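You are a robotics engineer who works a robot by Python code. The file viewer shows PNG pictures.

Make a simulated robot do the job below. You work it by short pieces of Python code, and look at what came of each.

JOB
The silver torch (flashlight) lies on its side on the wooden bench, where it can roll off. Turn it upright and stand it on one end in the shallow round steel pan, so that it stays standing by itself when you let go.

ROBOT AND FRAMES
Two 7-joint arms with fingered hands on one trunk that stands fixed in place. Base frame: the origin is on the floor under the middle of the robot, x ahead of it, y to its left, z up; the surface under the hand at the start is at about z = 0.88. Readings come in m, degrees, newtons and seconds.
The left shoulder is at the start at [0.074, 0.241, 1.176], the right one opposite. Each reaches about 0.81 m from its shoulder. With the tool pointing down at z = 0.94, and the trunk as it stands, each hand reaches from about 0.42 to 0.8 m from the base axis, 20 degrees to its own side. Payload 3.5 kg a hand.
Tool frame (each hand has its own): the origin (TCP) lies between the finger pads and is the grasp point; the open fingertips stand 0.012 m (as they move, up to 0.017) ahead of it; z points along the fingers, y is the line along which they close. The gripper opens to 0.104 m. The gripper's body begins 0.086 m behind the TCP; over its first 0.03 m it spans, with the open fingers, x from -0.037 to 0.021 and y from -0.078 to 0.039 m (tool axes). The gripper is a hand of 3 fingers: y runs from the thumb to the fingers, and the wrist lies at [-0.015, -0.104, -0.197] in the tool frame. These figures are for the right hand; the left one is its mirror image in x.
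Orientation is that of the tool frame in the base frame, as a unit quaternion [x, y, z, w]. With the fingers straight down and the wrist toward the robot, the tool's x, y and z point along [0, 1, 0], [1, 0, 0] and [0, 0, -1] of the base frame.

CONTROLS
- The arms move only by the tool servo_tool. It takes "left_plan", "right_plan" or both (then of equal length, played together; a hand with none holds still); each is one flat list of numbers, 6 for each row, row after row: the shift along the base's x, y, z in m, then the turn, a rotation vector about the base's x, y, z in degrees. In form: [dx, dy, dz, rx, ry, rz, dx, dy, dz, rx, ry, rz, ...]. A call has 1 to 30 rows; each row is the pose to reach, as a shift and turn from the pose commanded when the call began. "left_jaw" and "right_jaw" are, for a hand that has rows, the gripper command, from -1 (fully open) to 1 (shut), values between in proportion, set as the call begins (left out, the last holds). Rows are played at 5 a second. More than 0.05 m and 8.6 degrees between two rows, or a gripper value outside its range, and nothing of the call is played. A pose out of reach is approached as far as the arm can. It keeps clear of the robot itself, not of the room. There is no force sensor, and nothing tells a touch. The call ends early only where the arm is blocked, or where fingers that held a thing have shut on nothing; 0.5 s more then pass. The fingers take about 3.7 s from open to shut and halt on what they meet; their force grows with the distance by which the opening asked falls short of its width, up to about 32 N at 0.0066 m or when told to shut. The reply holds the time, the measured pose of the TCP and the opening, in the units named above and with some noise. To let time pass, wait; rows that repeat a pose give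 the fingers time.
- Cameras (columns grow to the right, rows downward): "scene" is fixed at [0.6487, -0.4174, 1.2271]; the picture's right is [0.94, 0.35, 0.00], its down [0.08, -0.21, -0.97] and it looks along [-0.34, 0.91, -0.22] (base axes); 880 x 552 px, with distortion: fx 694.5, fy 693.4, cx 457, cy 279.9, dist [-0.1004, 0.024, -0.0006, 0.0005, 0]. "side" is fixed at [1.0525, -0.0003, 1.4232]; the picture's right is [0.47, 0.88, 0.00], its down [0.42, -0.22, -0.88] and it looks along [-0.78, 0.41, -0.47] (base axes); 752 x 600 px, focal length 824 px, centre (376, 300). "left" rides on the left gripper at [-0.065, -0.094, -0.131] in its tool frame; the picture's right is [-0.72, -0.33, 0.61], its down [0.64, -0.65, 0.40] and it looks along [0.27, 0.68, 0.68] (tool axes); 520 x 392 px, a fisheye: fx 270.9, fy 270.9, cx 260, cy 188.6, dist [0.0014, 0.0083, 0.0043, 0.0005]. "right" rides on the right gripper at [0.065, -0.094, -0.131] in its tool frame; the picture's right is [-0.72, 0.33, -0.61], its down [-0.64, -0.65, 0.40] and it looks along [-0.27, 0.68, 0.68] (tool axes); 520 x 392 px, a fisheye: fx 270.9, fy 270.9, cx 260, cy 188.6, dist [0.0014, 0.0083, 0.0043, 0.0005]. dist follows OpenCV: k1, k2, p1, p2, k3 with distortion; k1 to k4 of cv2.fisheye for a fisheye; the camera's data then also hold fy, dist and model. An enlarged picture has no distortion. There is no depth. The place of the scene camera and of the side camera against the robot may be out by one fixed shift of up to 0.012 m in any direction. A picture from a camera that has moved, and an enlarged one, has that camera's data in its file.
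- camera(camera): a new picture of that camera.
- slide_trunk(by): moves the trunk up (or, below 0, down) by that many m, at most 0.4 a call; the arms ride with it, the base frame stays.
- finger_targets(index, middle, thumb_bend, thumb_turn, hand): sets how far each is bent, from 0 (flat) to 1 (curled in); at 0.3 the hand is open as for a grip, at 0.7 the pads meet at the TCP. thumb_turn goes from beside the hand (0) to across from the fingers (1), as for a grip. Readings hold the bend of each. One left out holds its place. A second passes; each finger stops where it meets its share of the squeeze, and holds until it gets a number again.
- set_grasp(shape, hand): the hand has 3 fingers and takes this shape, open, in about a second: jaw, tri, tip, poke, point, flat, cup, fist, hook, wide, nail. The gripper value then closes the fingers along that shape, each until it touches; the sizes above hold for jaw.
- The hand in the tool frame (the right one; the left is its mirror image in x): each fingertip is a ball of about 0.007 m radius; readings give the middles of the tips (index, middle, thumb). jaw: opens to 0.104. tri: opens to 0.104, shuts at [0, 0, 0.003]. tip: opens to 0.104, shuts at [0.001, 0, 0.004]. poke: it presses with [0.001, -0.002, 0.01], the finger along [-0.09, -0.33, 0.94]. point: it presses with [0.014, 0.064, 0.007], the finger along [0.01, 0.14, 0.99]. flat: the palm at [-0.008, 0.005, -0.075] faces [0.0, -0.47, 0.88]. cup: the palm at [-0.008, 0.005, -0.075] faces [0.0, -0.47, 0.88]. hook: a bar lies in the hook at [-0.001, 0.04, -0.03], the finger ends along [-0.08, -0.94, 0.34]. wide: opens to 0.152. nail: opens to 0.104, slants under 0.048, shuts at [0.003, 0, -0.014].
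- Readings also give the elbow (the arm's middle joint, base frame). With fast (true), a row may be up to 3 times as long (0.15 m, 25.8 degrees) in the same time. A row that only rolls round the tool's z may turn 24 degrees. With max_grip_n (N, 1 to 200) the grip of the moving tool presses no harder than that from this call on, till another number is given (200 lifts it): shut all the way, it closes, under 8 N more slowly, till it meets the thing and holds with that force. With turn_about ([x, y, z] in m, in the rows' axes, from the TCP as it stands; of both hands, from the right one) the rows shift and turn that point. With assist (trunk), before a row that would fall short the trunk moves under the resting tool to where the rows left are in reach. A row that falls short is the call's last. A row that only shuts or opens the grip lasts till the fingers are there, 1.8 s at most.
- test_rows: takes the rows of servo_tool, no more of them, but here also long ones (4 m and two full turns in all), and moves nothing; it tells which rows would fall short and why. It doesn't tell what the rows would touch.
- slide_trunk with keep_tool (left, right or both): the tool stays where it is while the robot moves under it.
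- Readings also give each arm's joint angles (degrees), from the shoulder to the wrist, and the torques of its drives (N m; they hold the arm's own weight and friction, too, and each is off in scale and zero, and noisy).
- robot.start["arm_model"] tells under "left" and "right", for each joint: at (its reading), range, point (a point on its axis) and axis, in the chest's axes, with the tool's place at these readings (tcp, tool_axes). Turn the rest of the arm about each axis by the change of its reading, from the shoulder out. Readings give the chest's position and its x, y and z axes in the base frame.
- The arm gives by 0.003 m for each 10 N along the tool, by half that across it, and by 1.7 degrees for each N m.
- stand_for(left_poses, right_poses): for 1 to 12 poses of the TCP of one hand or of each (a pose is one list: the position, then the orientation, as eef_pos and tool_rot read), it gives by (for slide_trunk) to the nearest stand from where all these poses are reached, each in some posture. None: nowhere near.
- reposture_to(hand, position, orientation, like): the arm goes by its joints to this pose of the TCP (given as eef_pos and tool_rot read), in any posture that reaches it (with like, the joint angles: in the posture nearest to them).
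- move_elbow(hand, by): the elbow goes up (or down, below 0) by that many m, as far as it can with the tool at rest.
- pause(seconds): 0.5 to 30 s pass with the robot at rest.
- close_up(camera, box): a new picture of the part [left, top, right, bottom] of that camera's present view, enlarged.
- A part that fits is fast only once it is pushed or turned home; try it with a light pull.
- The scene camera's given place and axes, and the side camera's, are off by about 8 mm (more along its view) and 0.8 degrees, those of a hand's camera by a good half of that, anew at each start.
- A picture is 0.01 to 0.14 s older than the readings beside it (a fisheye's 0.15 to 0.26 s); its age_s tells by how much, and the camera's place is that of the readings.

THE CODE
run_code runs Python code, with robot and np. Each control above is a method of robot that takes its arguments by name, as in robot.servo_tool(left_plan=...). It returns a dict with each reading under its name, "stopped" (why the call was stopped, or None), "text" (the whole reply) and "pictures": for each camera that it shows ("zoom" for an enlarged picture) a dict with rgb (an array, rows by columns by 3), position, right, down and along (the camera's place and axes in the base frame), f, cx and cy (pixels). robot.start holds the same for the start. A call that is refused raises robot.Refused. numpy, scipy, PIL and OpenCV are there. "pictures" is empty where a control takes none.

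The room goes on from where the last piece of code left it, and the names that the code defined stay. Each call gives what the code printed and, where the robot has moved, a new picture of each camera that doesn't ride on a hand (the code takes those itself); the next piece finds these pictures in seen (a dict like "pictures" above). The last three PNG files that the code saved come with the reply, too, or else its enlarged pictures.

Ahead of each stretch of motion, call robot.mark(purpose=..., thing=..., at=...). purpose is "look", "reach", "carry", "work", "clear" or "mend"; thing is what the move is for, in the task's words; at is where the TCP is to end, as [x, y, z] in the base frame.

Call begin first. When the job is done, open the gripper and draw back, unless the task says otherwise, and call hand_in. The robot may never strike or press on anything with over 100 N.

Request:
begin()

```text
The code runs in /workdir/runs/start0.
t: 0.0
left_eef_pos: [0.3989, 0.4208, 1.1627]
left_tool_rot: [0.707, 0.707, 0.001, 0.0]
left_width: 0.1032
left_shape: jaw
left_bend: [0.3, 0.3, 0.3, 0.97]
left_fingertips: [[-0.006, 0.0579, 0.0036], [0.0106, 0.0592, 0.0045], [0.0001, -0.0588, 0.0017]]
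left_joint angles: [23.6, 89.9, 25.0, 118.2, 91.4, -92.7, 28.2]
left_joint torques: [4.5, 9.86, 4.11, -1.21, -0.19, 0.5, 0.04]
left_elbow: [0.0979, 0.5438, 1.1952]
right_eef_pos: [0.4055, 0.0517, 1.1382]
right_tool_rot: [0.707, 0.708, 0.001, 0.0]
right_width: 0.1037
right_shape: jaw
right_bend: [0.3, 0.3, 0.3, 0.97]
right_fingertips: [[0.0061, 0.0572, 0.0035], [-0.0111, 0.0576, 0.0041], [0.0002, -0.0583, 0.0015]]
right_joint angles: [117.7, 3.6, -75.5, 106.6, -104.1, 107.4, -81.4]
right_joint torques: [6.59, 1.3, 6.39, -1.81, -0.52, 0.03, -0.16]
right_elbow: [0.3575, -0.2344, 1.2819]
trunk travel left (down, up): [-0.273, 0.481]
chest position: [0.054, -0.001, 1.179]
chest axes: [[0.9887, -0.0002, -0.1502], [0.0002, 1.0, 0.0], [0.1502, 0.0, 0.9887]]
at 0 s; pictures: scene, side
```

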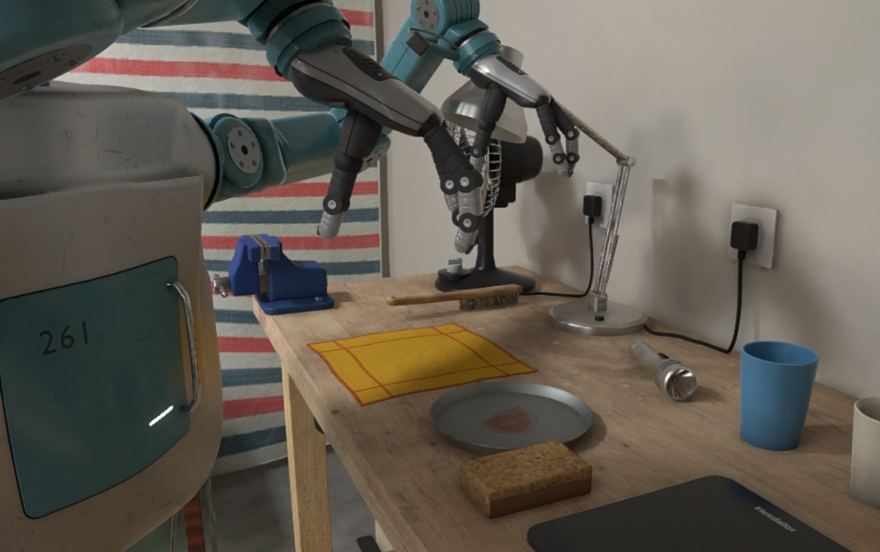

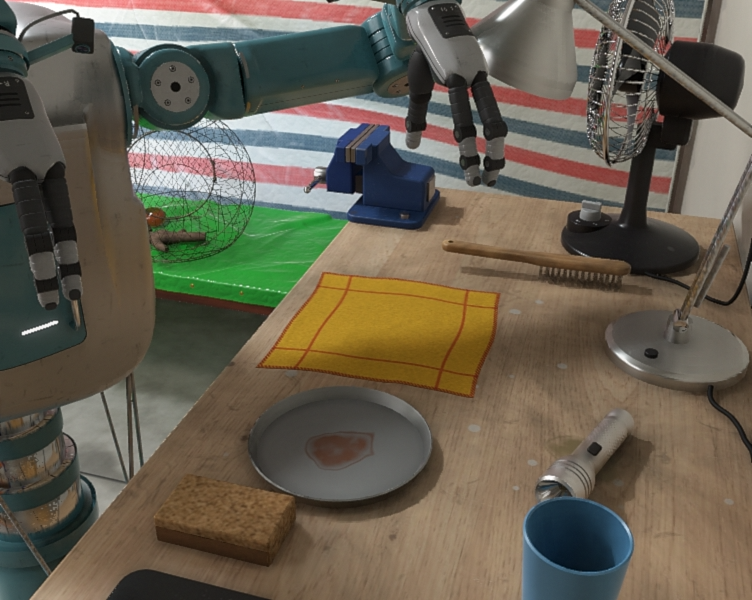

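```python
from PIL import Image
import cv2
print(robot.start.keys())
for k,v in robot.start['pictures'].items():
    print(k,{a:b for a,b in v.items() if a!='rgb'})
z1=robot.close_up(camera='scene',box=[600,320,730,420])['pictures']['zoom']
z2=robot.close_up(camera='side',box=[510,390,660,530])['pictures']['zoom']
print({a:b for a,b in z1.items() if a!='rgb'},z1['rgb'].shape)
print({a:b for a,b in z2.items() if a!='rgb'},z2['rgb'].shape)
Image.fromarray(z1['rgb']).save('z1.png');Image.fromarray(z2['rgb']).save('z2.png')
print(robot.start['arm_model'])
```

```text
dict_keys(['stopped', 'text', 't', 'left_eef_pos', 'left_tool_rot', 'left_width', 'left_shape', 'left_bend', 'left_fingertips', 'left_joint angles', 'left_joint torques', 'left_elbow', 'right_eef_pos', 'right_tool_rot', 'right_width', 'right_shape', 'right_bend', 'right_fingertips', 'right_joint angles', 'right_joint torques', 'right_elbow', 'trunk travel left (down, up)', 'chest position', 'chest axes', 'pictures', 'arm_model'])
scene {'position': array([ 0.6487, -0.4174,  1.2271]), 'right': array([0.9377, 0.3474, 0.    ]), 'down': array([ 0.0777, -0.2097, -0.9747]), 'along': array([-0.3386,  0.914 , -0.2237]), 'f': 694.5, 'cx': 457.0, 'cy': 279.9, 'fy': 693.4, 'dist': array([-0.1004,  0.024 , -0.0006,  0.0005,  0.    ]), 'model': 'radial', 'age_s': 0.128}
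right {'position': array([0.3127, 0.1171, 1.2692]), 'right': array([ 0.3263, -0.7192,  0.6134]), 'down': array([-0.6528, -0.6407, -0.404 ]), 'along': array([ 0.6836, -0.2686, -0.6786]), 'f': 270.9, 'cx': 260.0, 'cy': 188.6, 'fy': 270.9, 'dist': array([0.0014, 0.0083, 0.0043, 0.0005]), 'model': 'fisheye', 'age_s': 0.186}
left {'position': array([0.3051, 0.3568, 1.2939]), 'right': array([-0.3268, -0.72  , -0.6122]), 'down': array([-0.6523,  0.6405, -0.4052]), 'along': array([ 0.6839,  0.2669, -0.679 ]), 'f': 270.9, 'cx': 260.0, 'cy': 188.6, 'fy': 270.9, 'dist': array([0.0014, 0.0083, 0.0043, 0.0005]), 'model': 'fisheye', 'age_s': 0.24}
side {'position': array([ 1.0525e+00, -3.0000e-04,  1.4232e+00]), 'right': array([0.4716, 0.8818, 0.    ]), 'down': array([ 0.4188, -0.224 , -0.88  ]), 'along': array([-0.776 ,  0.415 , -0.4749]), 'f': 824.2, 'cx': 376.0, 'cy': 300.0, 'age_s': 0.098}
{'position': array([ 0.6487, -0.4174,  1.2271]), 'right': array([0.9377, 0.3474, 0.    ]), 'down': array([ 0.0777, -0.2097, -0.9747]), 'along': array([-0.3386,  0.914 , -0.2237]), 'f': 3704.4, 'cx': -685.4, 'cy': -215.5, 'age_s': 0.128} (548, 880, 3)
{'position': array([ 1.0525e+00, -3.0000e-04,  1.4232e+00]), 'right': array([0.4716, 0.8818, 0.    ]), 'down': array([ 0.4188, -0.224 , -0.88  ]), 'along': array([-0.776 ,  0.415 , -0.4749]), 'f': 3532.5, 'cx': -519.7, 'cy': -385.7, 'age_s': 0.098} (600, 752, 3)
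{'left': {'at': [23.65, 89.92, 25.0, 118.23, 91.37, -92.68, 28.21], 'range': [[-66.0, 170.0], [-23.0, 147.0], [-147.0, 147.0], [2.0, 144.0], [-164.0, 164.0], [-115.0, 115.0], [-172.0, 172.0]], 'point': [[0.02, 0.1735, 0.0], [0.02, 0.2405, 0.0], [0.0201, 0.331, -0.0001], [0.0392, 0.5421, 0.0212], [0.1, 0.5254, 0.0903], [0.2101, 0.4359, 0.2157], [0.2494, 0.4359, 0.1772]], 'axis': [[0.0, -1.0, 0.0], [0.916, 0.0, 0.4011], [-0.0006, -1.0, 0.0013], [0.7507, -0.0013, -0.6607], [-0.5818, 0.4725, -0.662], [-0.3308, -0.8811, -0.3381], [-0.715, 0.0002, 0.6991]], 'slides': [False, False, False, False, False, False, False], 'tcp': [0.343, 0.4208, 0.0363], 'tool_axes': [[0.0003, 1.0, 0.0001], [0.9886, -0.0004, 0.1503], [0.1503, 0.0001, -0.9886]]}, 'right': {'at': [117.66, 3.64, -75.48, 106.64, -104.05, 107.39, -81.45], 'range': [[-66.0, 170.0], [-23.0, 147.0], [-147.0, 147.0], [2.0, 144.0], [-164.0, 164.0], [-115.0, 115.0], [-172.0, 172.0]], 'point': [[0.02, -0.1735, 0.0], [0.02, -0.2405, 0.0], [0.1, -0.2463, 0.0419], [0.2848, -0.2319, 0.1469], [0.2808, -0.1417, 0.1713], [0.2217, 0.037, 0.1917], [0.261, 0.037, 0.1532]], 'axis': [[0.0, -1.0, 0.0], [0.4642, 0.0, -0.8857], [0.8839, -0.0636, 0.4633], [-0.4635, -0.2502, 0.85], [-0.3124, 0.9438, 0.1075], [-0.6918, -0.1485, -0.7066], [0.7146, -0.0004, -0.6995]], 'slides': [False, False, False, False, False, False, False], 'tcp': [0.3545, 0.0521, 0.0123], 'tool_axes': [[0.0004, 1.0, -0.0001], [0.9887, -0.0004, 0.1497], [0.1497, -0.0002, -0.9887]]}}
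at 0 s; pictures: z1.png, z2.png
```

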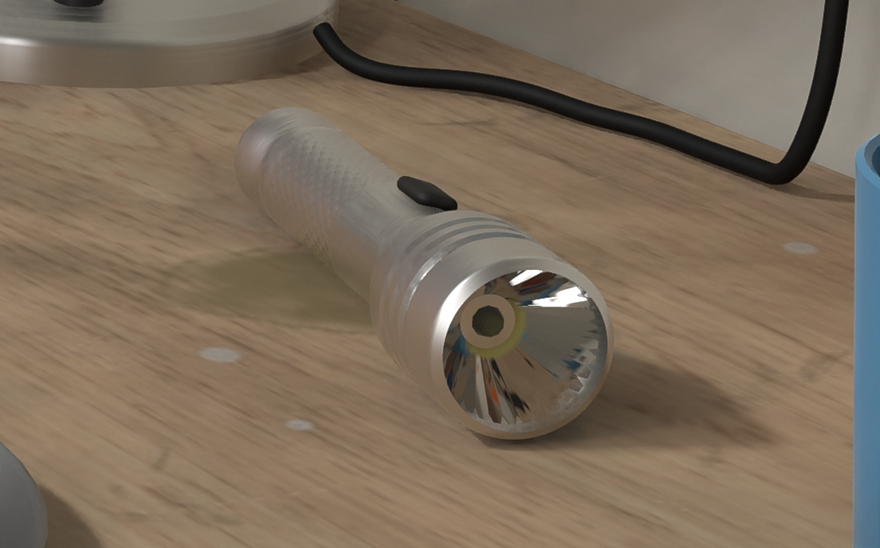

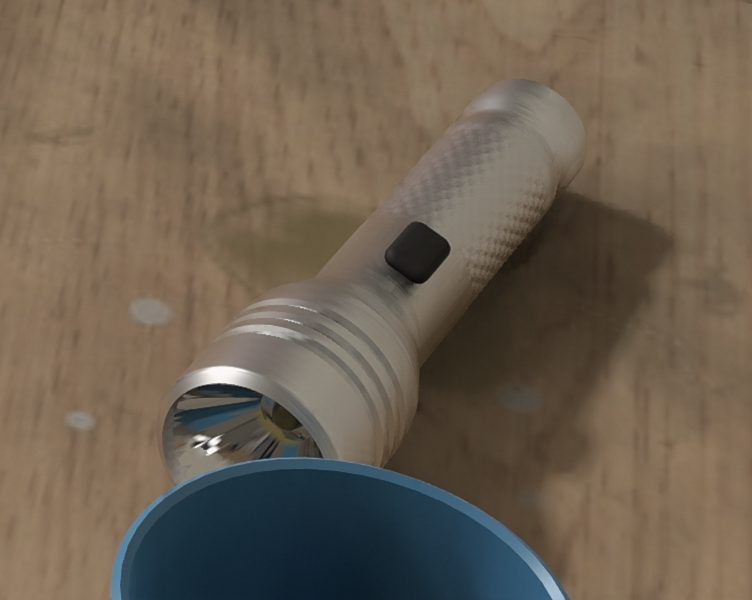

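```python
P=robot.start['pictures']
l=robot.camera(camera='left')['pictures']['left']; r=robot.camera(camera='right')['pictures']['right']
im=np.concatenate([l['rgb'],r['rgb']],1)
Image.fromarray(im).resize((im.shape[1]*3//2,im.shape[0]*3//2),Image.LANCZOS).save('h.png')
z3=robot.close_up(camera='scene',box=[410,360,610,480])['pictures']['zoom']
z4=robot.close_up(camera='side',box=[230,360,450,530])['pictures']['zoom']
Image.fromarray(z3['rgb']).save('z3.png');Image.fromarray(z4['rgb']).save('z4.png')
```

```text
at 0 s; pictures: h.png, z3.png, z4.png
```

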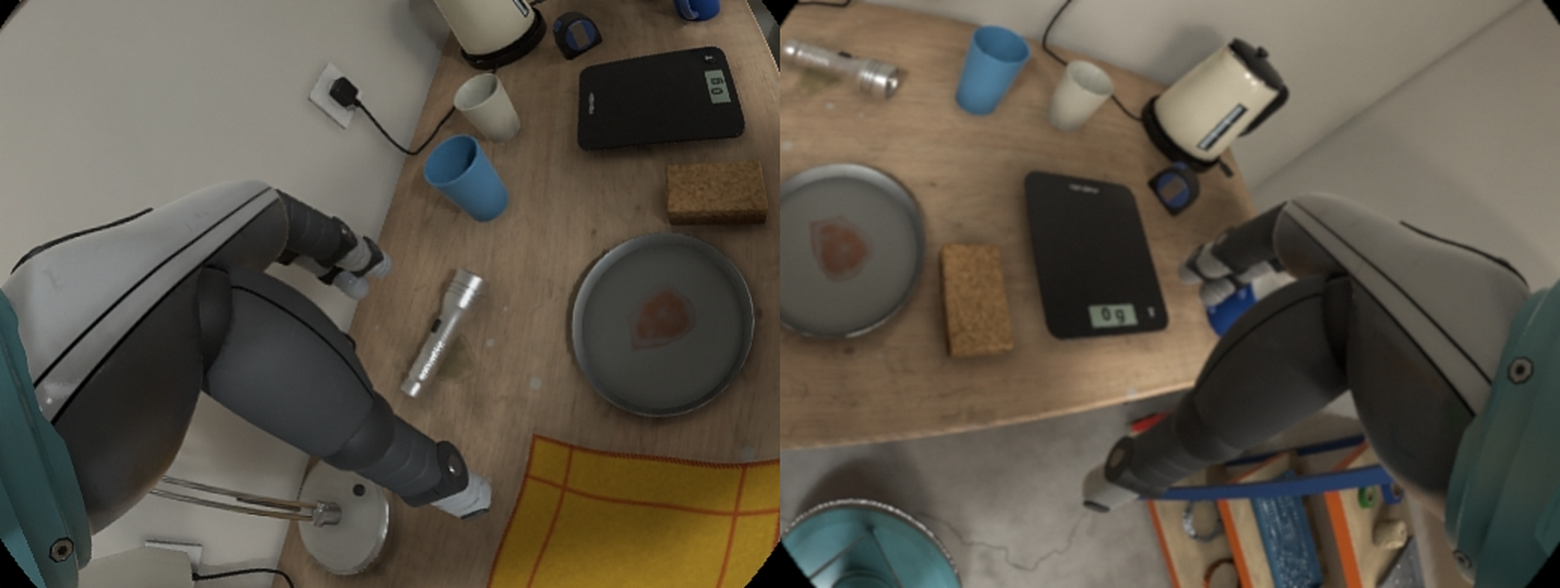

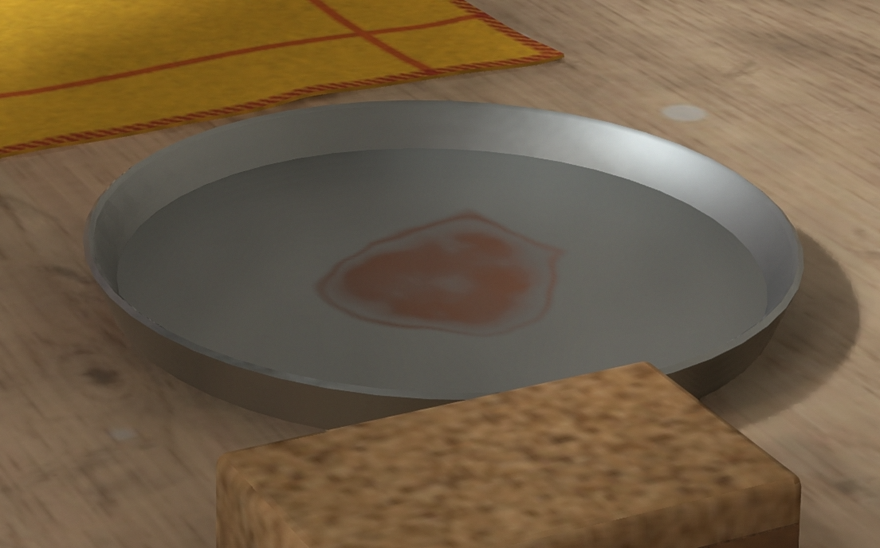

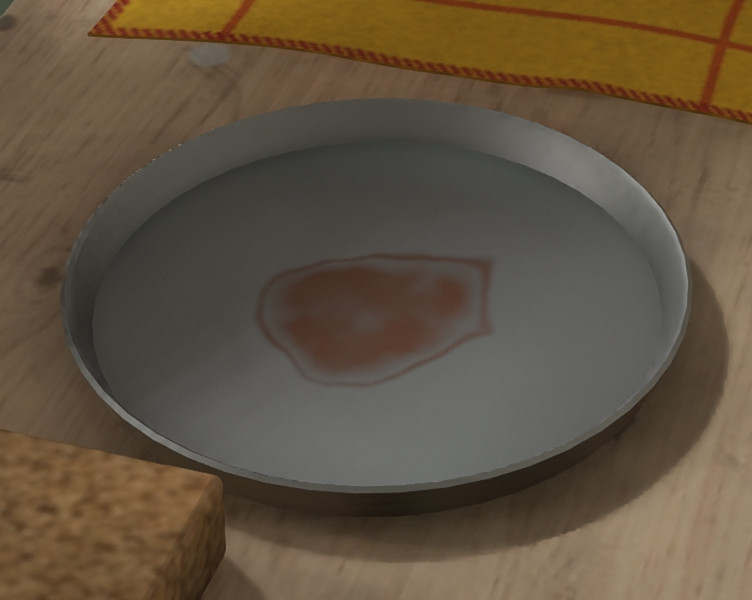

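```python
from scipy.spatial.transform import Rotation as Rot
from scipy.optimize import least_squares
np.set_printoptions(precision=4,suppress=True,linewidth=150)
def ray(c,u,v):
    K=np.array([[c['f'],0,c['cx']],[0,c.get('fy',c['f']),c['cy']],[0,0,1.]])
    p=np.array([[[u,v]]],float)
    m=c.get('model')
    if m=='fisheye': x=cv2.fisheye.undistortPoints(p,K,np.array(c['dist'],float))[0,0]
    elif m=='radial': x=cv2.undistortPoints(p,K,np.array(c['dist'],float))[0,0]
    else: x=np.array([(u-c['cx'])/c['f'],(v-c['cy'])/c['f']])
    d=x[0]*np.array(c['right'])+x[1]*np.array(c['down'])+np.array(c['along'])
    return np.array(c['position'],float),d/np.linalg.norm(d)
def proj(c,X):
    X=np.atleast_2d(X)-np.array(c['position'])
    Y=np.stack([X@c['right'],X@c['down'],X@c['along']],1)
    K=np.array([[c['f'],0,c['cx']],[0,c.get('fy',c['f']),c['cy']],[0,0,1.]])
    m=c.get('model')
    if m=='fisheye': return cv2.fisheye.projectPoints(Y[None].copy(),np.zeros(3),np.zeros(3),K,np.array(c['dist'],float))[0][0]
    if m=='radial': return cv2.projectPoints(Y.copy(),np.zeros(3),np.zeros(3),K,np.array(c['dist'],float))[0][:,0]
    return Y[:,:2]/Y[:,2:]*c['f']+[c['cx'],c['cy']]
def tri(*obs):
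    A=np.zeros((3,3));b=np.zeros(3);R=[ray(*o) for o in obs]
    for o,d in R:
        M=np.eye(3)-np.outer(d,d);A+=M;b+=M@o
    X=np.linalg.solve(A,b)
    return X,np.array([np.linalg.norm(np.cross(X-o,d)) for o,d in R])
def onz(c,u,v,z):
    o,d=ray(c,u,v);return o+d*(z-o[2])/d[2]
print('stainA',tri((z3,468,211),(z4,493,257)))
print('stainB',tri((z3,568,251),(z4,493,332)))
print('spot1',tri((z1,220,354),(z2,150,311)))
print('spot2',tri((z1,299,425),(z2,80,420)))
print('switch',tri((z1,427,190),(z2,418,250)))
print('cloth',tri((z3,563,57),(P['side'],473,397)))
print('cloth2',tri((P['scene'],361,405),(z4,89,36)))
print('spot3',tri((z3,684,113),(P['side'],474,428)))
print('knot',tri((z3,102,376),(z4,50,275)))
zl=robot.close_up(camera='left',box=[240,165,380,285])['pictures']['zoom']
zr=robot.close_up(camera='right',box=[0,5,120,95])['pictures']['zoom']
zl2=robot.close_up(camera='left',box=[340,140,520,310])['pictures']['zoom']
for n,z in (('zl',zl),('zr',zr),('zl2',zl2)):
    Image.fromarray(z['rgb']).save(n+'.png');print({a:b for a,b in z.items() if a!='rgb'},z['rgb'].shape)
```

```text
stainA (array([0.4508, 0.3195, 0.9002]), array([0.0004, 0.0004]))
stainB (array([0.4824, 0.3026, 0.9005]), array([0.0005, 0.0005]))
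spot1 (array([0.5627, 0.436 , 0.8973]), array([0., 0.]))
spot2 (array([0.5846, 0.3999, 0.8967]), array([0.0001, 0.0001]))
switch (array([0.6054, 0.4725, 0.9315]), array([0.0002, 0.0002]))
cloth (array([0.4462, 0.4446, 0.8999]), array([0.0006, 0.0006]))
cloth2 (array([0.2789, 0.2558, 0.901 ]), array([0.0003, 0.0003]))
spot3 (array([0.4899, 0.4165, 0.8975]), array([0.0002, 0.0002]))
knot (array([0.3932, 0.1997, 0.8976]), array([0.0006, 0.0006]))
{'position': array([0.3051, 0.3568, 1.2939]), 'right': array([-0.3268, -0.72  , -0.6122]), 'down': array([-0.6523,  0.6405, -0.4052]), 'along': array([ 0.6839,  0.2669, -0.679 ]), 'f': 905.8, 'cx': 69.8, 'cy': 121.4, 'age_s': 0.24} (520, 520, 3)
{'position': array([0.3127, 0.1171, 1.2692]), 'right': array([ 0.3263, -0.7192,  0.6134]), 'down': array([-0.6528, -0.6407, -0.404 ]), 'along': array([ 0.6836, -0.2686, -0.6786]), 'f': 297.6, 'cx': 637.9, 'cy': 637.9, 'age_s': 0.186} (520, 520, 3)
{'position': array([0.3051, 0.3568, 1.2939]), 'right': array([-0.3268, -0.72  , -0.6122]), 'down': array([-0.6523,  0.6405, -0.4052]), 'along': array([ 0.6839,  0.2669, -0.679 ]), 'f': 418.8, 'cx': -128.4, 'cy': 164.0, 'age_s': 0.24} (520, 520, 3)
at 0 s; pictures: zl.png, zr.png, zl2.png
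```

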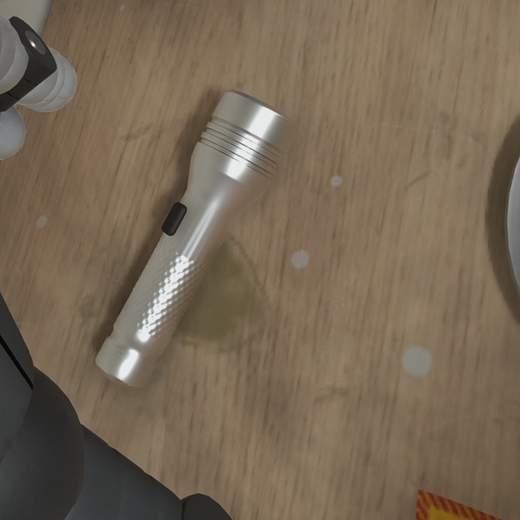

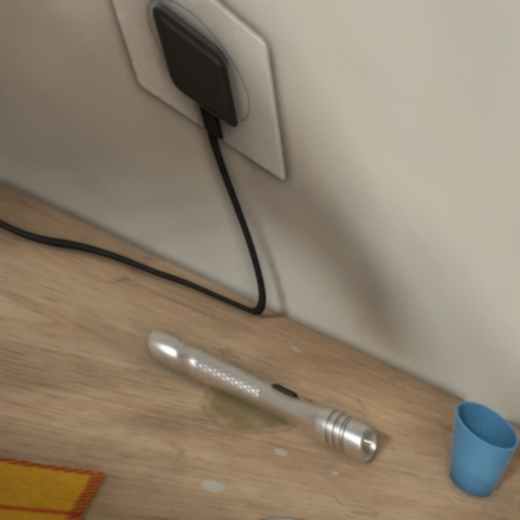

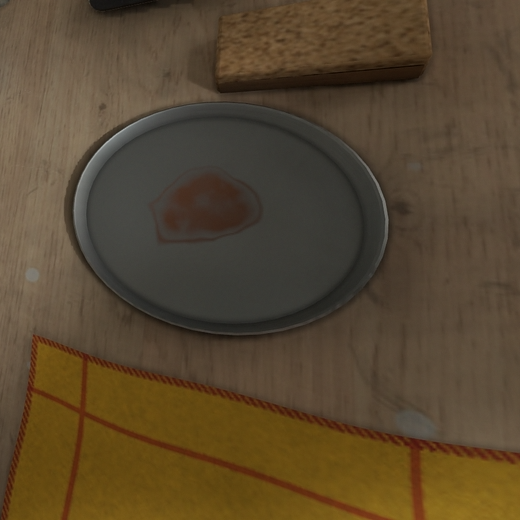

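```python
print('spot1',tri((zl,300.5,259),(zr,281,452)))
print('spot2',tri((zl,335.5,181.5),(zr,336,473)))
print('spot3',tri((zl,416.5,361),(zr,212,486)))
print('cloth',tri((zl,419,491),(zr,104,474)))
print('switch',tri((zl,174,218),(zr,285,390)))
S=robot.start
def tips(S,h):
    return np.array(S[h+'_eef_pos'])+Rot.from_quat(S[h+'_tool_rot']).apply(np.array(S[h+'_fingertips']))
from PIL import ImageDraw
def mark(c,pts,r=0.007,col=(255,0,0),im=None):
    im=im or Image.fromarray(c['rgb']).copy();d=ImageDraw.Draw(im)
    for X in np.atleast_2d(pts):
        u,v=proj(c,X)[0];rr=r*c['f']/((X-c['position'])@c['along'])
        d.ellipse([u-rr,v-rr,u+rr,v+rr],outline=col)
    return im
za=robot.close_up(camera='scene',box=[300,170,500,280])['pictures']['zoom']
zb=robot.close_up(camera='scene',box=[455,120,595,200])['pictures']['zoom']
zc=robot.close_up(camera='side',box=[390,100,520,200])['pictures']['zoom']
zd=robot.close_up(camera='side',box=[0,240,130,340])['pictures']['zoom']
mark(za,tips(S,'right')).save('a.png');mark(zb,tips(S,'left')).save('b.png')
im=Image.new('RGB',(1504,600));im.paste(mark(zc,tips(S,'left')),(0,0));im.paste(mark(zd,tips(S,'right')),(752,0));im.save('c.png')
```

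```text
spot1 (array([0.5347, 0.4379, 0.8924]), array([0.0043, 0.0043]))
spot2 (array([0.5575, 0.4013, 0.8921]), array([0.0044, 0.0044]))
spot3 (array([0.4619, 0.4202, 0.8917]), array([0.0042, 0.0042]))
cloth (array([0.419 , 0.4505, 0.8906]), array([0.0048, 0.0048]))
switch (array([0.5782, 0.4747, 0.9252]), array([0.0039, 0.0039]))
at 0 s; pictures: a.png, b.png, c.png
```

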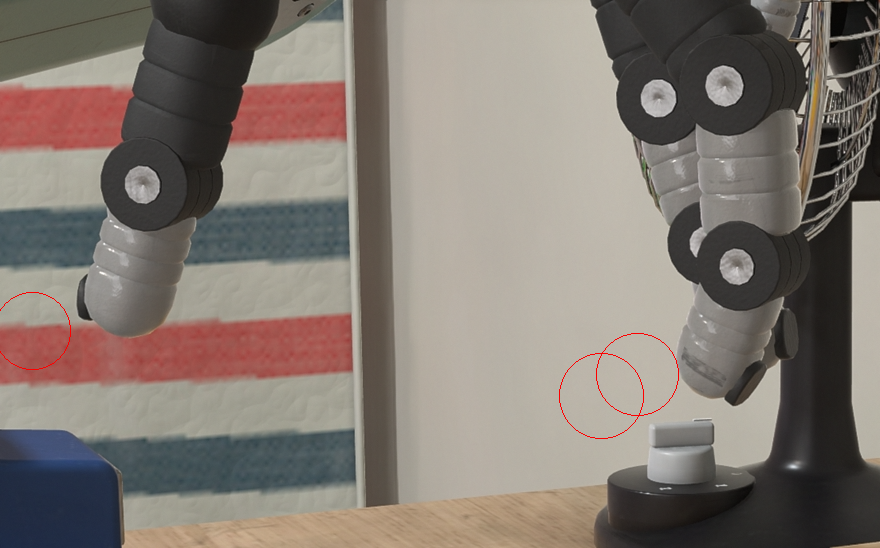

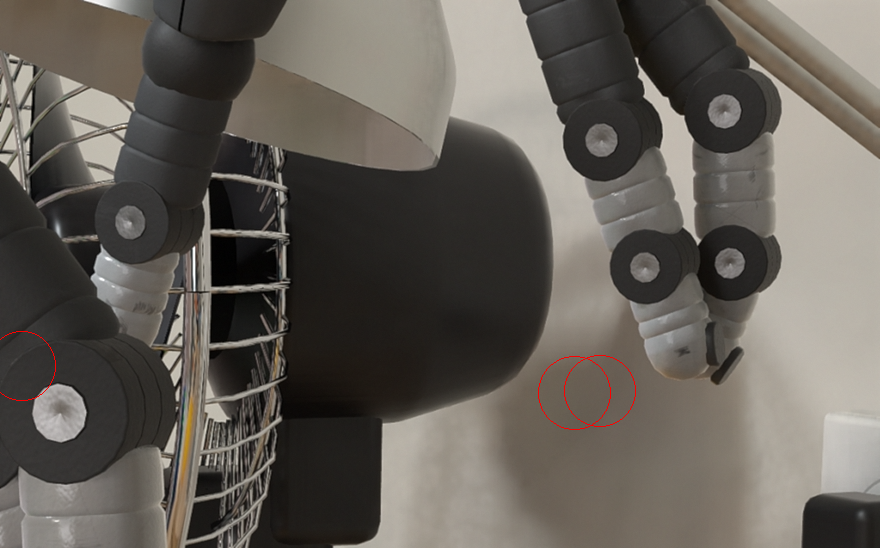

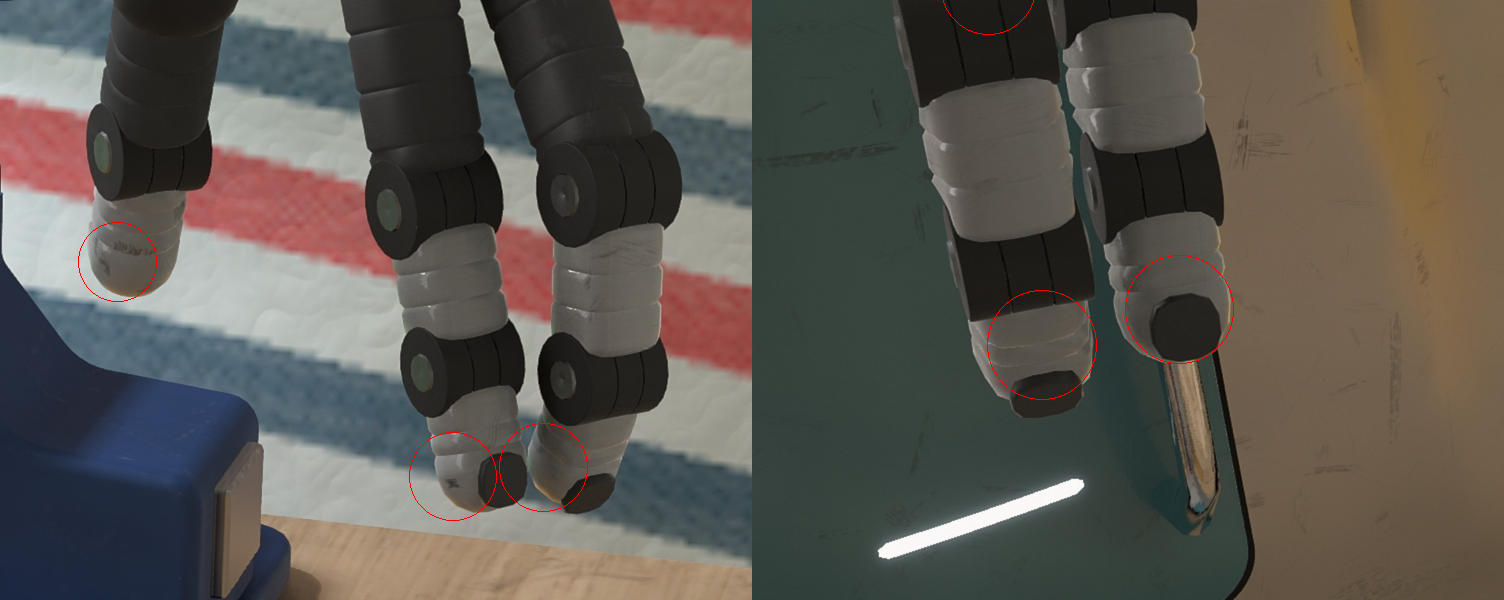

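```python
ze=robot.close_up(camera='left',box=[205,140,285,215])['pictures']['zoom']
zf=robot.close_up(camera='left',box=[270,285,350,360])['pictures']['zoom']
zg=robot.close_up(camera='right',box=[245,145,325,220])['pictures']['zoom']
zh=robot.close_up(camera='right',box=[180,285,260,360])['pictures']['zoom']
im=Image.new('RGB',(1040,1040))
im.paste(mark(ze,tips(S,'left')),(0,0));im.paste(mark(zf,tips(S,'left')),(520,0))
im.paste(mark(zg,tips(S,'right')),(0,520));im.paste(mark(zh,tips(S,'right')),(520,520));im.save('a.png')
Image.fromarray(P['scene']['rgb']).resize((1760,1104),Image.LANCZOS).save('b.png')
Image.fromarray(P['side']['rgb']).resize((1504,1200),Image.LANCZOS).save('c.png')
```

```text
at 0 s; pictures: a.png, b.png, c.png
```

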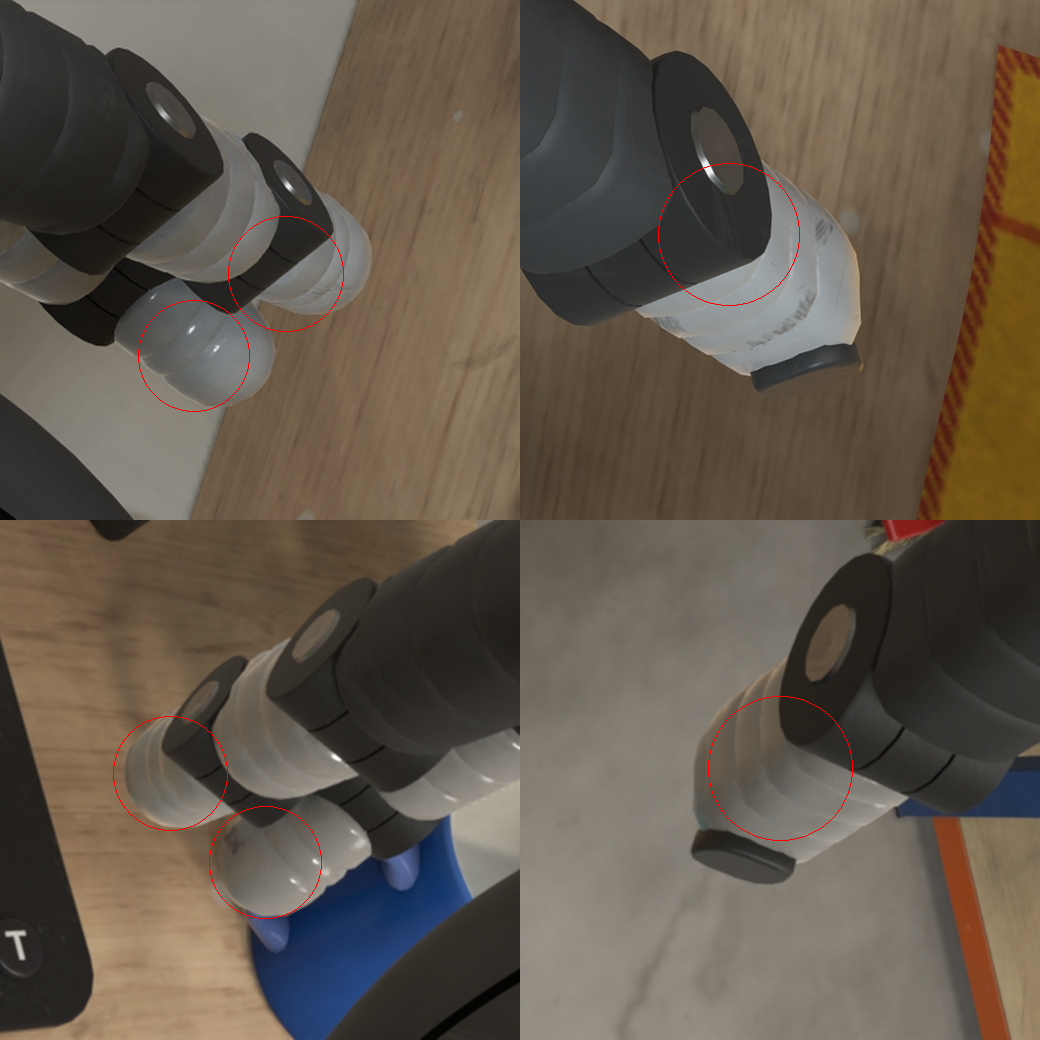

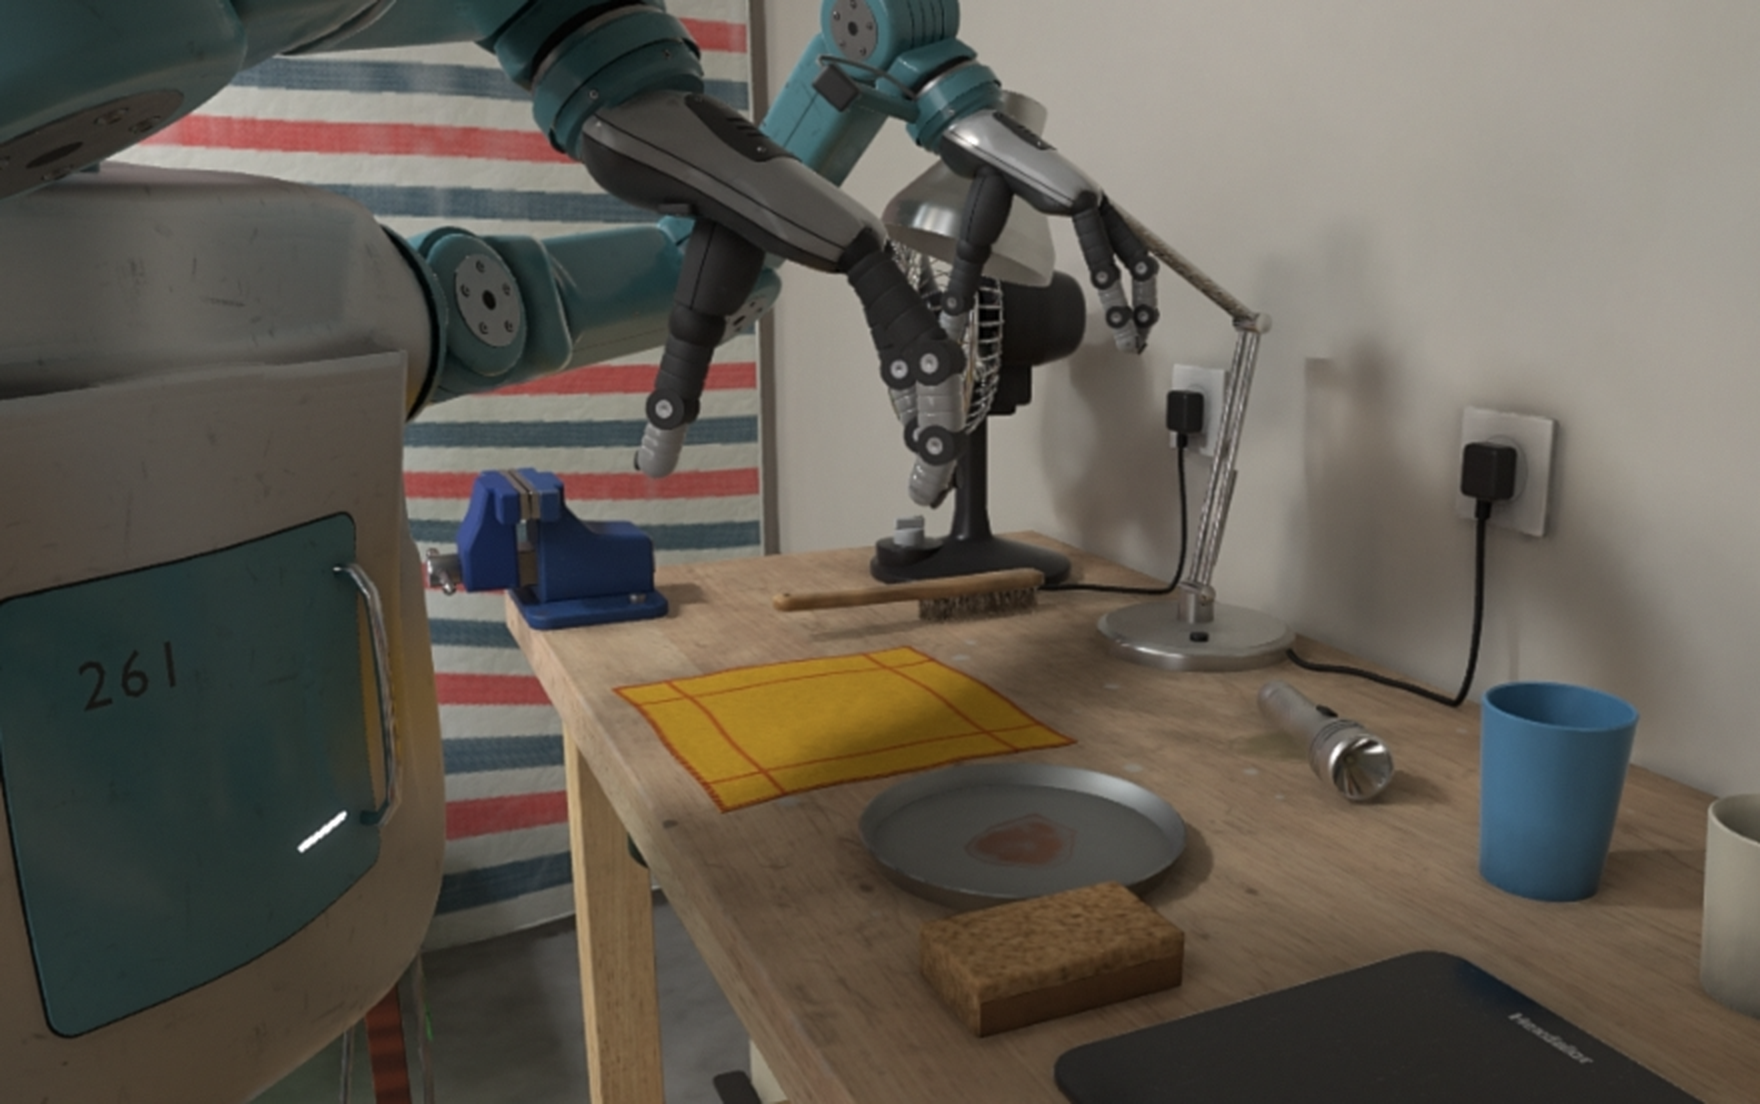

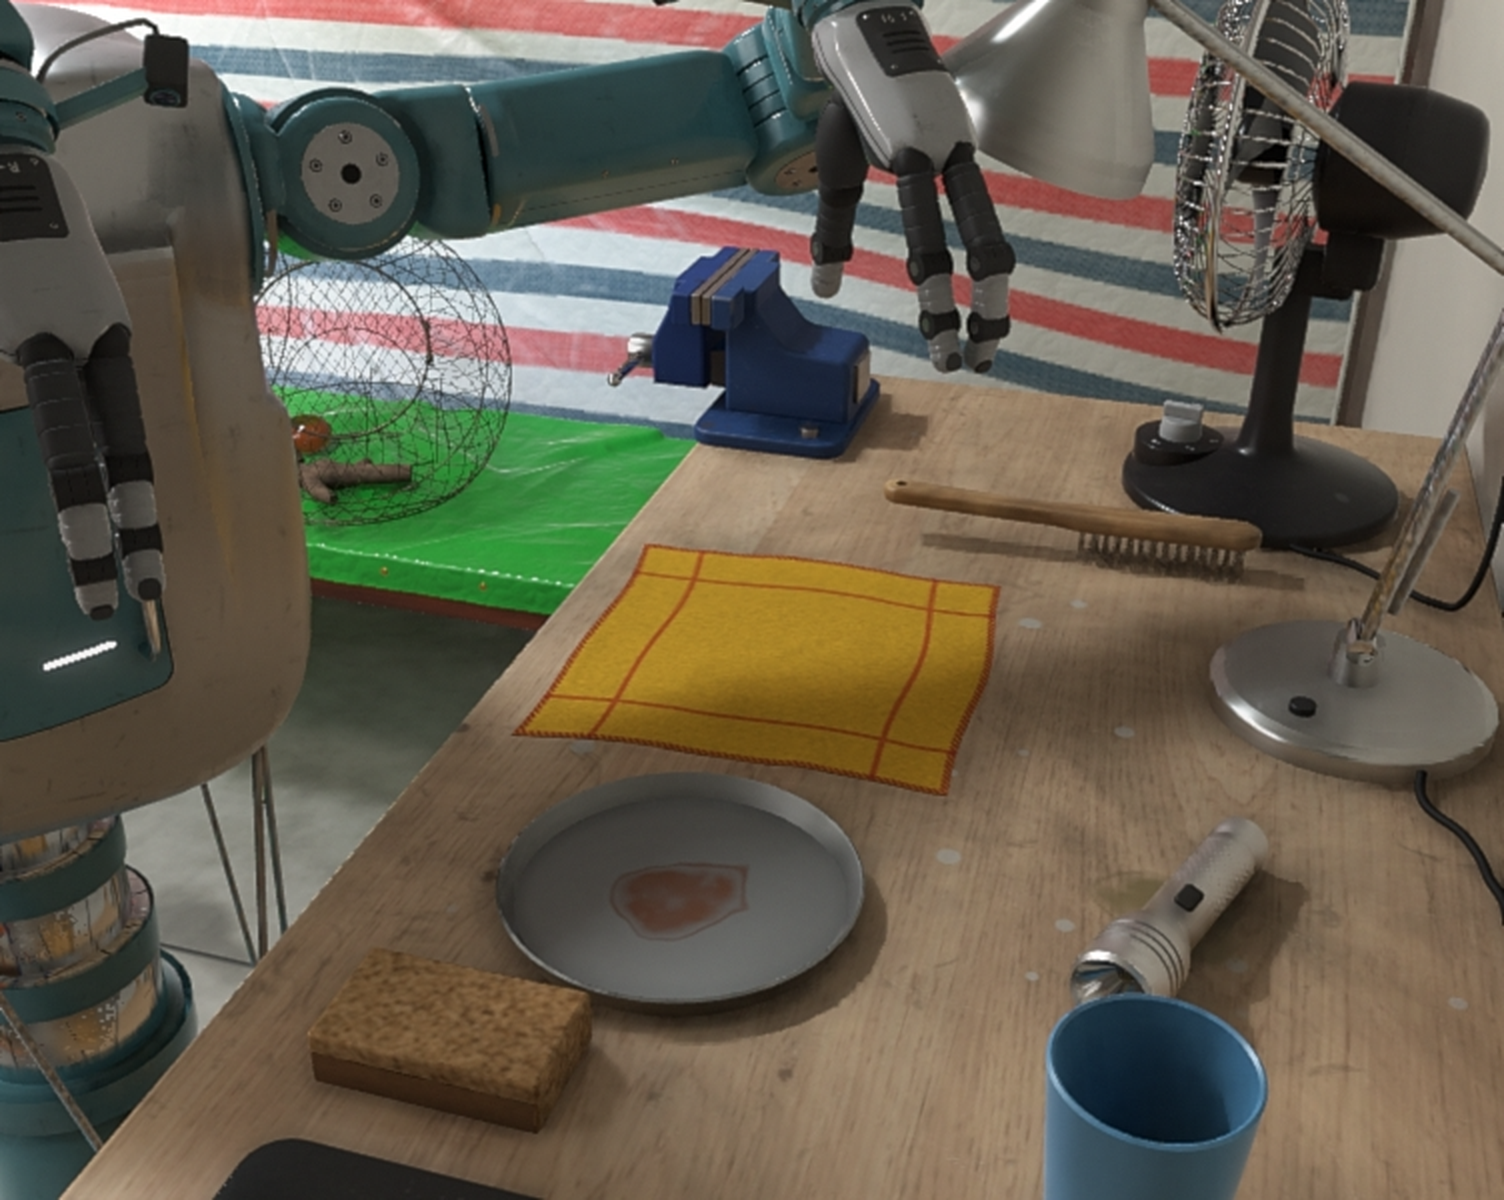

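```python
sc,sd=P['scene'],P['side']
h2=lambda u,v:(u/2-.25,v/2-.25)
OBS={
'stainA':[('scene',z3,468,211),('side',z4,493,257),('left',zl2,158,243)],
'stainB':[('scene',z3,568,251),('side',z4,493,332),('left',zl2,149,205)],
'spot1':[('scene',z1,220,354),('side',z2,150,311),('left',zl,300.5,259),('right',zr,281,452)],
'spot2':[('scene',z1,299,425),('side',z2,80,420),('left',zl,335.5,181.5),('right',zr,336,473)],
'spot3':[('scene',z3,684,113),('side',sd,*h2(948,857)),('left',zl,416.5,361),('right',zr,212,486)],
'spot4':[('scene',z1,799,248),('side',sd,*h2(1457,1003))],
'switch':[('scene',z1,427,190),('side',z2,418,250),('left',zl,172,217),('right',zr,285,389)],
'cloth':[('scene',z3,563,57),('side',sd,*h2(947,795)),('left',zl,419,491),('right',zr,104,474)],
'cloth2':[('scene',sc,*h2(722,811)),('side',z4,89,36)],
'cloth3':[('scene',sc,*h2(614,690)),('side',sd,*h2(645,546))],
'cloth4':[('scene',sc,*h2(908,646)),('side',sd,*h2(1000,587))],
'lampsw':[('scene',sc,*h2(1199,635)),('side',sd,*h2(1302,704)),('left',l,359/1.5,490/1.5)],
'knot':[('scene',z3,102,376),('side',z4,50,275),('left',zl2,403,207)],
'knot2':[('scene',sc,*h2(1249,890)),('side',sd,*h2(785,1073)),('left',zl2,102,107)],
}
tl,tr=tips(S,'left'),tips(S,'right')
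FIX=[('scene',za,130,297,tr[2]),('scene',za,717,358,tr[1]),('scene',zb,678,345,tl[0]),
('side',zc,133,259,tl[2]),('side',zc,476,472,tl[0]),('side',zc,572,463,tl[1]),('side',zd,280,355,tr[1]),('side',zd,416,312,tr[0]),
('left',ze,312,256,tl[0]),('left',ze,217,351,tl[1]),('left',zf,267,296,tl[2]),
('right',zg,184,252,tr[0]),('right',zg,272,338,tr[1]),('right',zh,248,265,tr[2])]
CN=['scene','side','left','right']
def corr(c,p):
    M=np.stack([c['right'],c['down'],c['along']],1)
    c2=dict(c);c2['position']=np.array(c['position'])+M@p[:3]
    M2=M@Rot.from_rotvec(p[3:]).as_matrix()
    c2['right'],c2['down'],c2['along']=M2.T
    return c2
TAB=['spot1','spot2','spot3','knot2']
def BA(OBS,FIX,verbose=True):
    names=list(OBS)
    X0=np.array([tri(*[o[1:] for o in OBS[n]])[0] for n in names])
    def perp(c,u,v,X):
        o,d=ray(c,u,v);e=(X-o)-d*((X-o)@d);return e
    def res(x,show=False):
        cp={n:x[6*i:6*i+6] for i,n in enumerate(CN)};zt=x[24];X=x[25:].reshape(-1,3);r=[]
        for n,Xi in zip(names,X):
            es=[perp(corr(c,cp[cn]),u,v,Xi) for cn,c,u,v in OBS[n]]
            r+=list(np.concatenate(es)/0.0007)
            if n in TAB: r.append((Xi[2]-zt)/0.0003)
            if show: print(n,Xi,np.linalg.norm(es,axis=1))
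        for cn,c,u,v,Xi in FIX:
            e=perp(corr(c,cp[cn]),u,v,Xi);r+=list(e/0.0012)
            if show: print(cn,e)
        for n in CN:
            s=(0.01,0.012) if n in('scene','side') else (0.004,0.007)
            r+=list(cp[n][:3]/s[0])+list(cp[n][3:]/s[1])
        return np.array(r)
    o=least_squares(res,np.r_[np.zeros(24),0.89,X0.ravel()],loss='soft_l1',x_scale=0.001)
    res(o.x,verbose)
    cp={n:o.x[6*i:6*i+6] for i,n in enumerate(CN)}
    for n in CN: print(n,cp[n][:3],np.degrees(cp[n][3:]))
    print('table',o.x[24])
    return cp,o.x[24],dict(zip(names,o.x[25:].reshape(-1,3)))
CP,ZT,PTS=BA(OBS,FIX)
```

```text
stainA [0.4284 0.3288 0.8848] [0.0007 0.0004 0.0007]
stainB [0.4592 0.3123 0.8842] [0.0011 0.0001 0.0008]
spot1 [0.5417 0.4483 0.881 ] [0.0001 0.0002 0.0004 0.0001]
spot2 [0.5647 0.4108 0.8809] [0.0002 0.0002 0.0005 0.0005]
spot3 [0.4671 0.4292 0.8809] [0.0003 0.0006 0.0004 0.0004]
spot4 [0.675  0.577  0.8808] [0.0002 0.0002]
switch [0.5858 0.4854 0.9162] [0.0003 0.0003 0.0003 0.0003]
cloth [0.4224 0.4587 0.8826] [0.0003 0.0006 0.0007 0.0004]
cloth2 [0.2505 0.2652 0.8841] [0.0006 0.0006]
cloth3 [0.063  0.4395 0.8853] [0.0004 0.0004]
cloth4 [0.231  0.6328 0.8829] [0.0004 0.0004]
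lampsw [0.4688 0.6763 0.9046] [0.0002 0.0003 0.0004]
knot [0.3686 0.2072 0.8817] [0.0004 0.0004 0.0001]
knot2 [0.5641 0.2742 0.8811] [0.0011 0.0002 0.0006]
scene [0.0005 0.0003 0.0001]
scene [-0.0008 -0.0003 -0.0001]
scene [-0.0001 -0.0001 -0.0009]
side [-0.0002  0.0002  0.0008]
side [0.0002 0.0002 0.    ]
side [-0.0003 -0.0003  0.    ]
side [-0.0002 -0.0001  0.0004]
side [ 0.0002  0.0001 -0.0004]
left [-0.0007  0.0005 -0.0006]
left [ 0.     -0.0001 -0.    ]
left [ 0.0011 -0.      0.0002]
right [-0.0001  0.0004 -0.0003]
right [-0.0002 -0.0006  0.0001]
right [ 0.0009 -0.0002  0.0003]
scene [-0.0159  0.0036  0.0008] [-0.29   -0.2674  0.0872]
side [-0.0055 -0.0012  0.0111] [-0.036   0.2123 -0.0039]
left [-0.0017 -0.      0.0093] [-0.2495 -0.558   0.1569]
right [ 0.0011 -0.0005  0.002 ] [-0.2223 -0.5871 -0.2602]
table 0.8809735837837408
at 0 s; pictures: none, as the robot has not moved
```

```python
C=lambda n,c:corr(c,CP[n])
Z1,Z2,Z3,Z4,ZL,ZR,ZL2=C('scene',z1),C('side',z2),C('scene',z3),C('side',z4),C('left',zl),C('right',zr),C('left',zl2)
SC,SD,L,R_=C('scene',sc),C('side',sd),C('left',l),C('right',r)
# silhouette points: tangent rays
body=[(Z1,340,133),(Z1,385,167),(Z1,280,226),(Z1,340,284),(Z2,330,263),(Z2,400,185),(Z2,440,140),(Z2,440,340),(Z2,500,268),(Z2,545,213),(ZL,150,258),(ZL,125,305),(ZL,199,285),(ZL,174,332)]
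head=[(Z1,540,243),(Z1,415,393),(Z2,205,350),(Z2,393,453),(ZL,214,111),(ZL,282,140)]
def dist_line(c,u,v,p,a):
    o,d=ray(c,u,v);n=np.cross(d,a);return abs((p-o)@n)/np.linalg.norm(n)
def ax(x):
    p=np.array([x[0],0.48,x[1]]);a=np.array([x[2],1,x[3]]);return p,a/np.linalg.norm(a)
def f(x):
    p,a=ax(x)
    return [dist_line(*o,p,a)-x[4] for o in body]+[dist_line(*o,p,a)-x[5] for o in head]
o=least_squares(f,[0.58,0.9,-0.4,0,0.015,0.02]);print(o.x,o.fun)
p0,a0=ax(o.x);print(p0,a0,np.degrees(np.arctan2(a0[1],a0[0])),np.degrees(np.arcsin(a0[2])))
def circ(p,a,r,n=60):
    e1=np.cross(a,[0.3,0.2,1]);e1/=np.linalg.norm(e1);e2=np.cross(a,e1);t=np.linspace(0,2*np.pi,n)
    return p+r*(np.outer(np.cos(t),e1)+np.outer(np.sin(t),e2))
def cres(c,u,v,p,a,r):
    q=proj(c,circ(p,a,r,1440));return np.min(np.linalg.norm(q-[u,v],axis=1))/c['f']*np.linalg.norm(p-c['position'])
front=[(Z1,443,355),(Z1,525,269),(Z1,607,347),(Z1,525,433),(Z2,172,430),(Z2,225,385),(Z2,300,417)]
o2=least_squares(lambda x:[cres(*q,p0+a0*x[0],a0,x[1]) for q in front],[-0.07,0.019],diff_step=1e-2);print('front',o2.x,o2.fun)
tail=[(Z1,285,107),(Z1,245,130),(Z2,525,79),(Z2,572,105),(Z2,584,135),(ZL,112,379),(ZL,130,387)]
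o3=least_squares(lambda x:[cres(*q,p0+a0*x[0],a0,x[1]) for q in tail],[0.09,0.015],diff_step=1e-2);print('tail',o3.x,o3.fun)
print('switch s',(PTS['switch']-p0)@a0,PTS['switch']-p0-a0*((PTS['switch']-p0)@a0))
rim=[(Z3,85,250),(Z3,420,100),(Z3,803,260),(Z3,400,398),(Z3,200,137),(Z3,680,148),(Z4,62,295),(Z4,380,98),(Z4,692,280),(Z4,370,493),(Z4,600,433),(Z4,150,437),(ZL2,74,212),(ZL2,388,225),(ZL2,220,102),(ZL2,240,335)]
def fr(x): return [np.linalg.norm(onz(*q,x[2])[:2]-x[:2])-x[3] for q in rim]
o4=least_squares(fr,[0.43,0.3,0.9,0.1]);print('pan',o4.x,o4.fun)
print('lamp foot',tri((SC,*h2(1196,600)),(SD,*h2(1358,645)),(L,322/1.5,515/1.5)))
print('cup rim',tri((SC,*h2(1559,706)),(SD,*h2(1156,1071)),(L,452/1.5,162/1.5)))
print('cup foot',onz(SC,*h2(1538,878),ZT))
print('bench back',onz(SC,*h2(1030,532),ZT),onz(SC,*h2(1400,672),ZT),onz(SC,*h2(1680,782),ZT))
print('bench front',onz(SD,*h2(695,445),ZT),onz(SD,*h2(70,1190),ZT))
print('shade',tri((SC,*h2(970,240)),(SD,*h2(1040,150))))
print('sponge',[onz(SD,*h2(*q),ZT+0.03) for q in [(375,950),(590,993),(540,1090),(310,1040)]])
print('lamp elbow?',[ray(SC,*h2(1262,322))[0]+ray(SC,*h2(1262,322))[1]*t for t in (1.0,1.1,1.2,1.3)])
im=Image.new('RGB',(880+752,600+520))
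for c,off in((Z1,(0,0)),(Z2,(880,0)),(ZL,(0,600)),(ZR,(520,600))):
    i=Image.fromarray(c['rgb']).copy();d=ImageDraw.Draw(i)
    for s,rr in((o2.x[0],o2.x[1]),(o3.x[0],o3.x[1]),(0,o.x[4]),(0.02,o.x[4]),(0.04,o.x[4]),(0.06,o.x[4]),(-0.04,o.x[5])):
        d.line([tuple(q) for q in proj(c,circ(p0+a0*s,a0,rr))],fill=(255,0,0))
    im.paste(i,off)
im.save('a.png')
```

```text
[ 0.5829  0.8997 -0.4778 -0.0705  0.0147  0.0213] [ 0.0004  0.0001 -0.0005  0.0011 -0.     -0.0002 -0.0002 -0.0004 -0.0001  0.     -0.0001 -0.     -0.     -0.0001  0.0002  0.0029  0.0008  0.0001
 -0.0004 -0.0036]
[0.5829 0.48   0.8997] [-0.4302  0.9005 -0.0635] 115.53813329793972 -3.641443463741414
front [-0.0703  0.019 ] [0.0006 0.0001 0.     0.001  0.0011 0.0006 0.    ]
tail [0.09  0.015] [0.0005 0.0001 0.0001 0.0003 0.0006 0.0004 0.0003]
switch s 0.0026256964940379376 [0.0039 0.0031 0.0167]
pan [0.4315 0.2884 0.8947 0.0935] [-0.0002  0.0016  0.0002 -0.0002 -0.0013 -0.0009  0.0004  0.0007  0.0001  0.0001  0.0009  0.0001 -0.0011 -0.0002 -0.0002  0.0001]
lamp foot (array([0.4559, 0.7323, 0.9212]), array([0.002 , 0.0017, 0.0008]))
cup rim (array([0.7136, 0.3447, 0.9786]), array([0.0013, 0.001 , 0.0018]))
cup foot [0.7134 0.3404 0.881 ]
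bench back [0.1974 1.1256 0.881 ] [0.6284 0.7053 0.881 ] [0.8117 0.5191 0.881 ]
bench front [-0.097   0.5598  0.881 ] [ 0.4826 -0.0183  0.881 ]
shade (array([0.307 , 0.573 , 1.2134]), array([0.0079, 0.0079]))
sponge [array([0.432 , 0.1294, 0.911 ]), array([0.5062, 0.2059, 0.911 ]), array([0.5509, 0.1639, 0.911 ]), array([0.4762, 0.087 , 0.911 ])]
lamp elbow? [array([0.5192, 0.5688, 1.1655]), array([0.5077, 0.668 , 1.1597]), array([0.4963, 0.7671, 1.154 ]), array([0.4848, 0.8663, 1.1482])]
at 0 s; pictures: a.png
```

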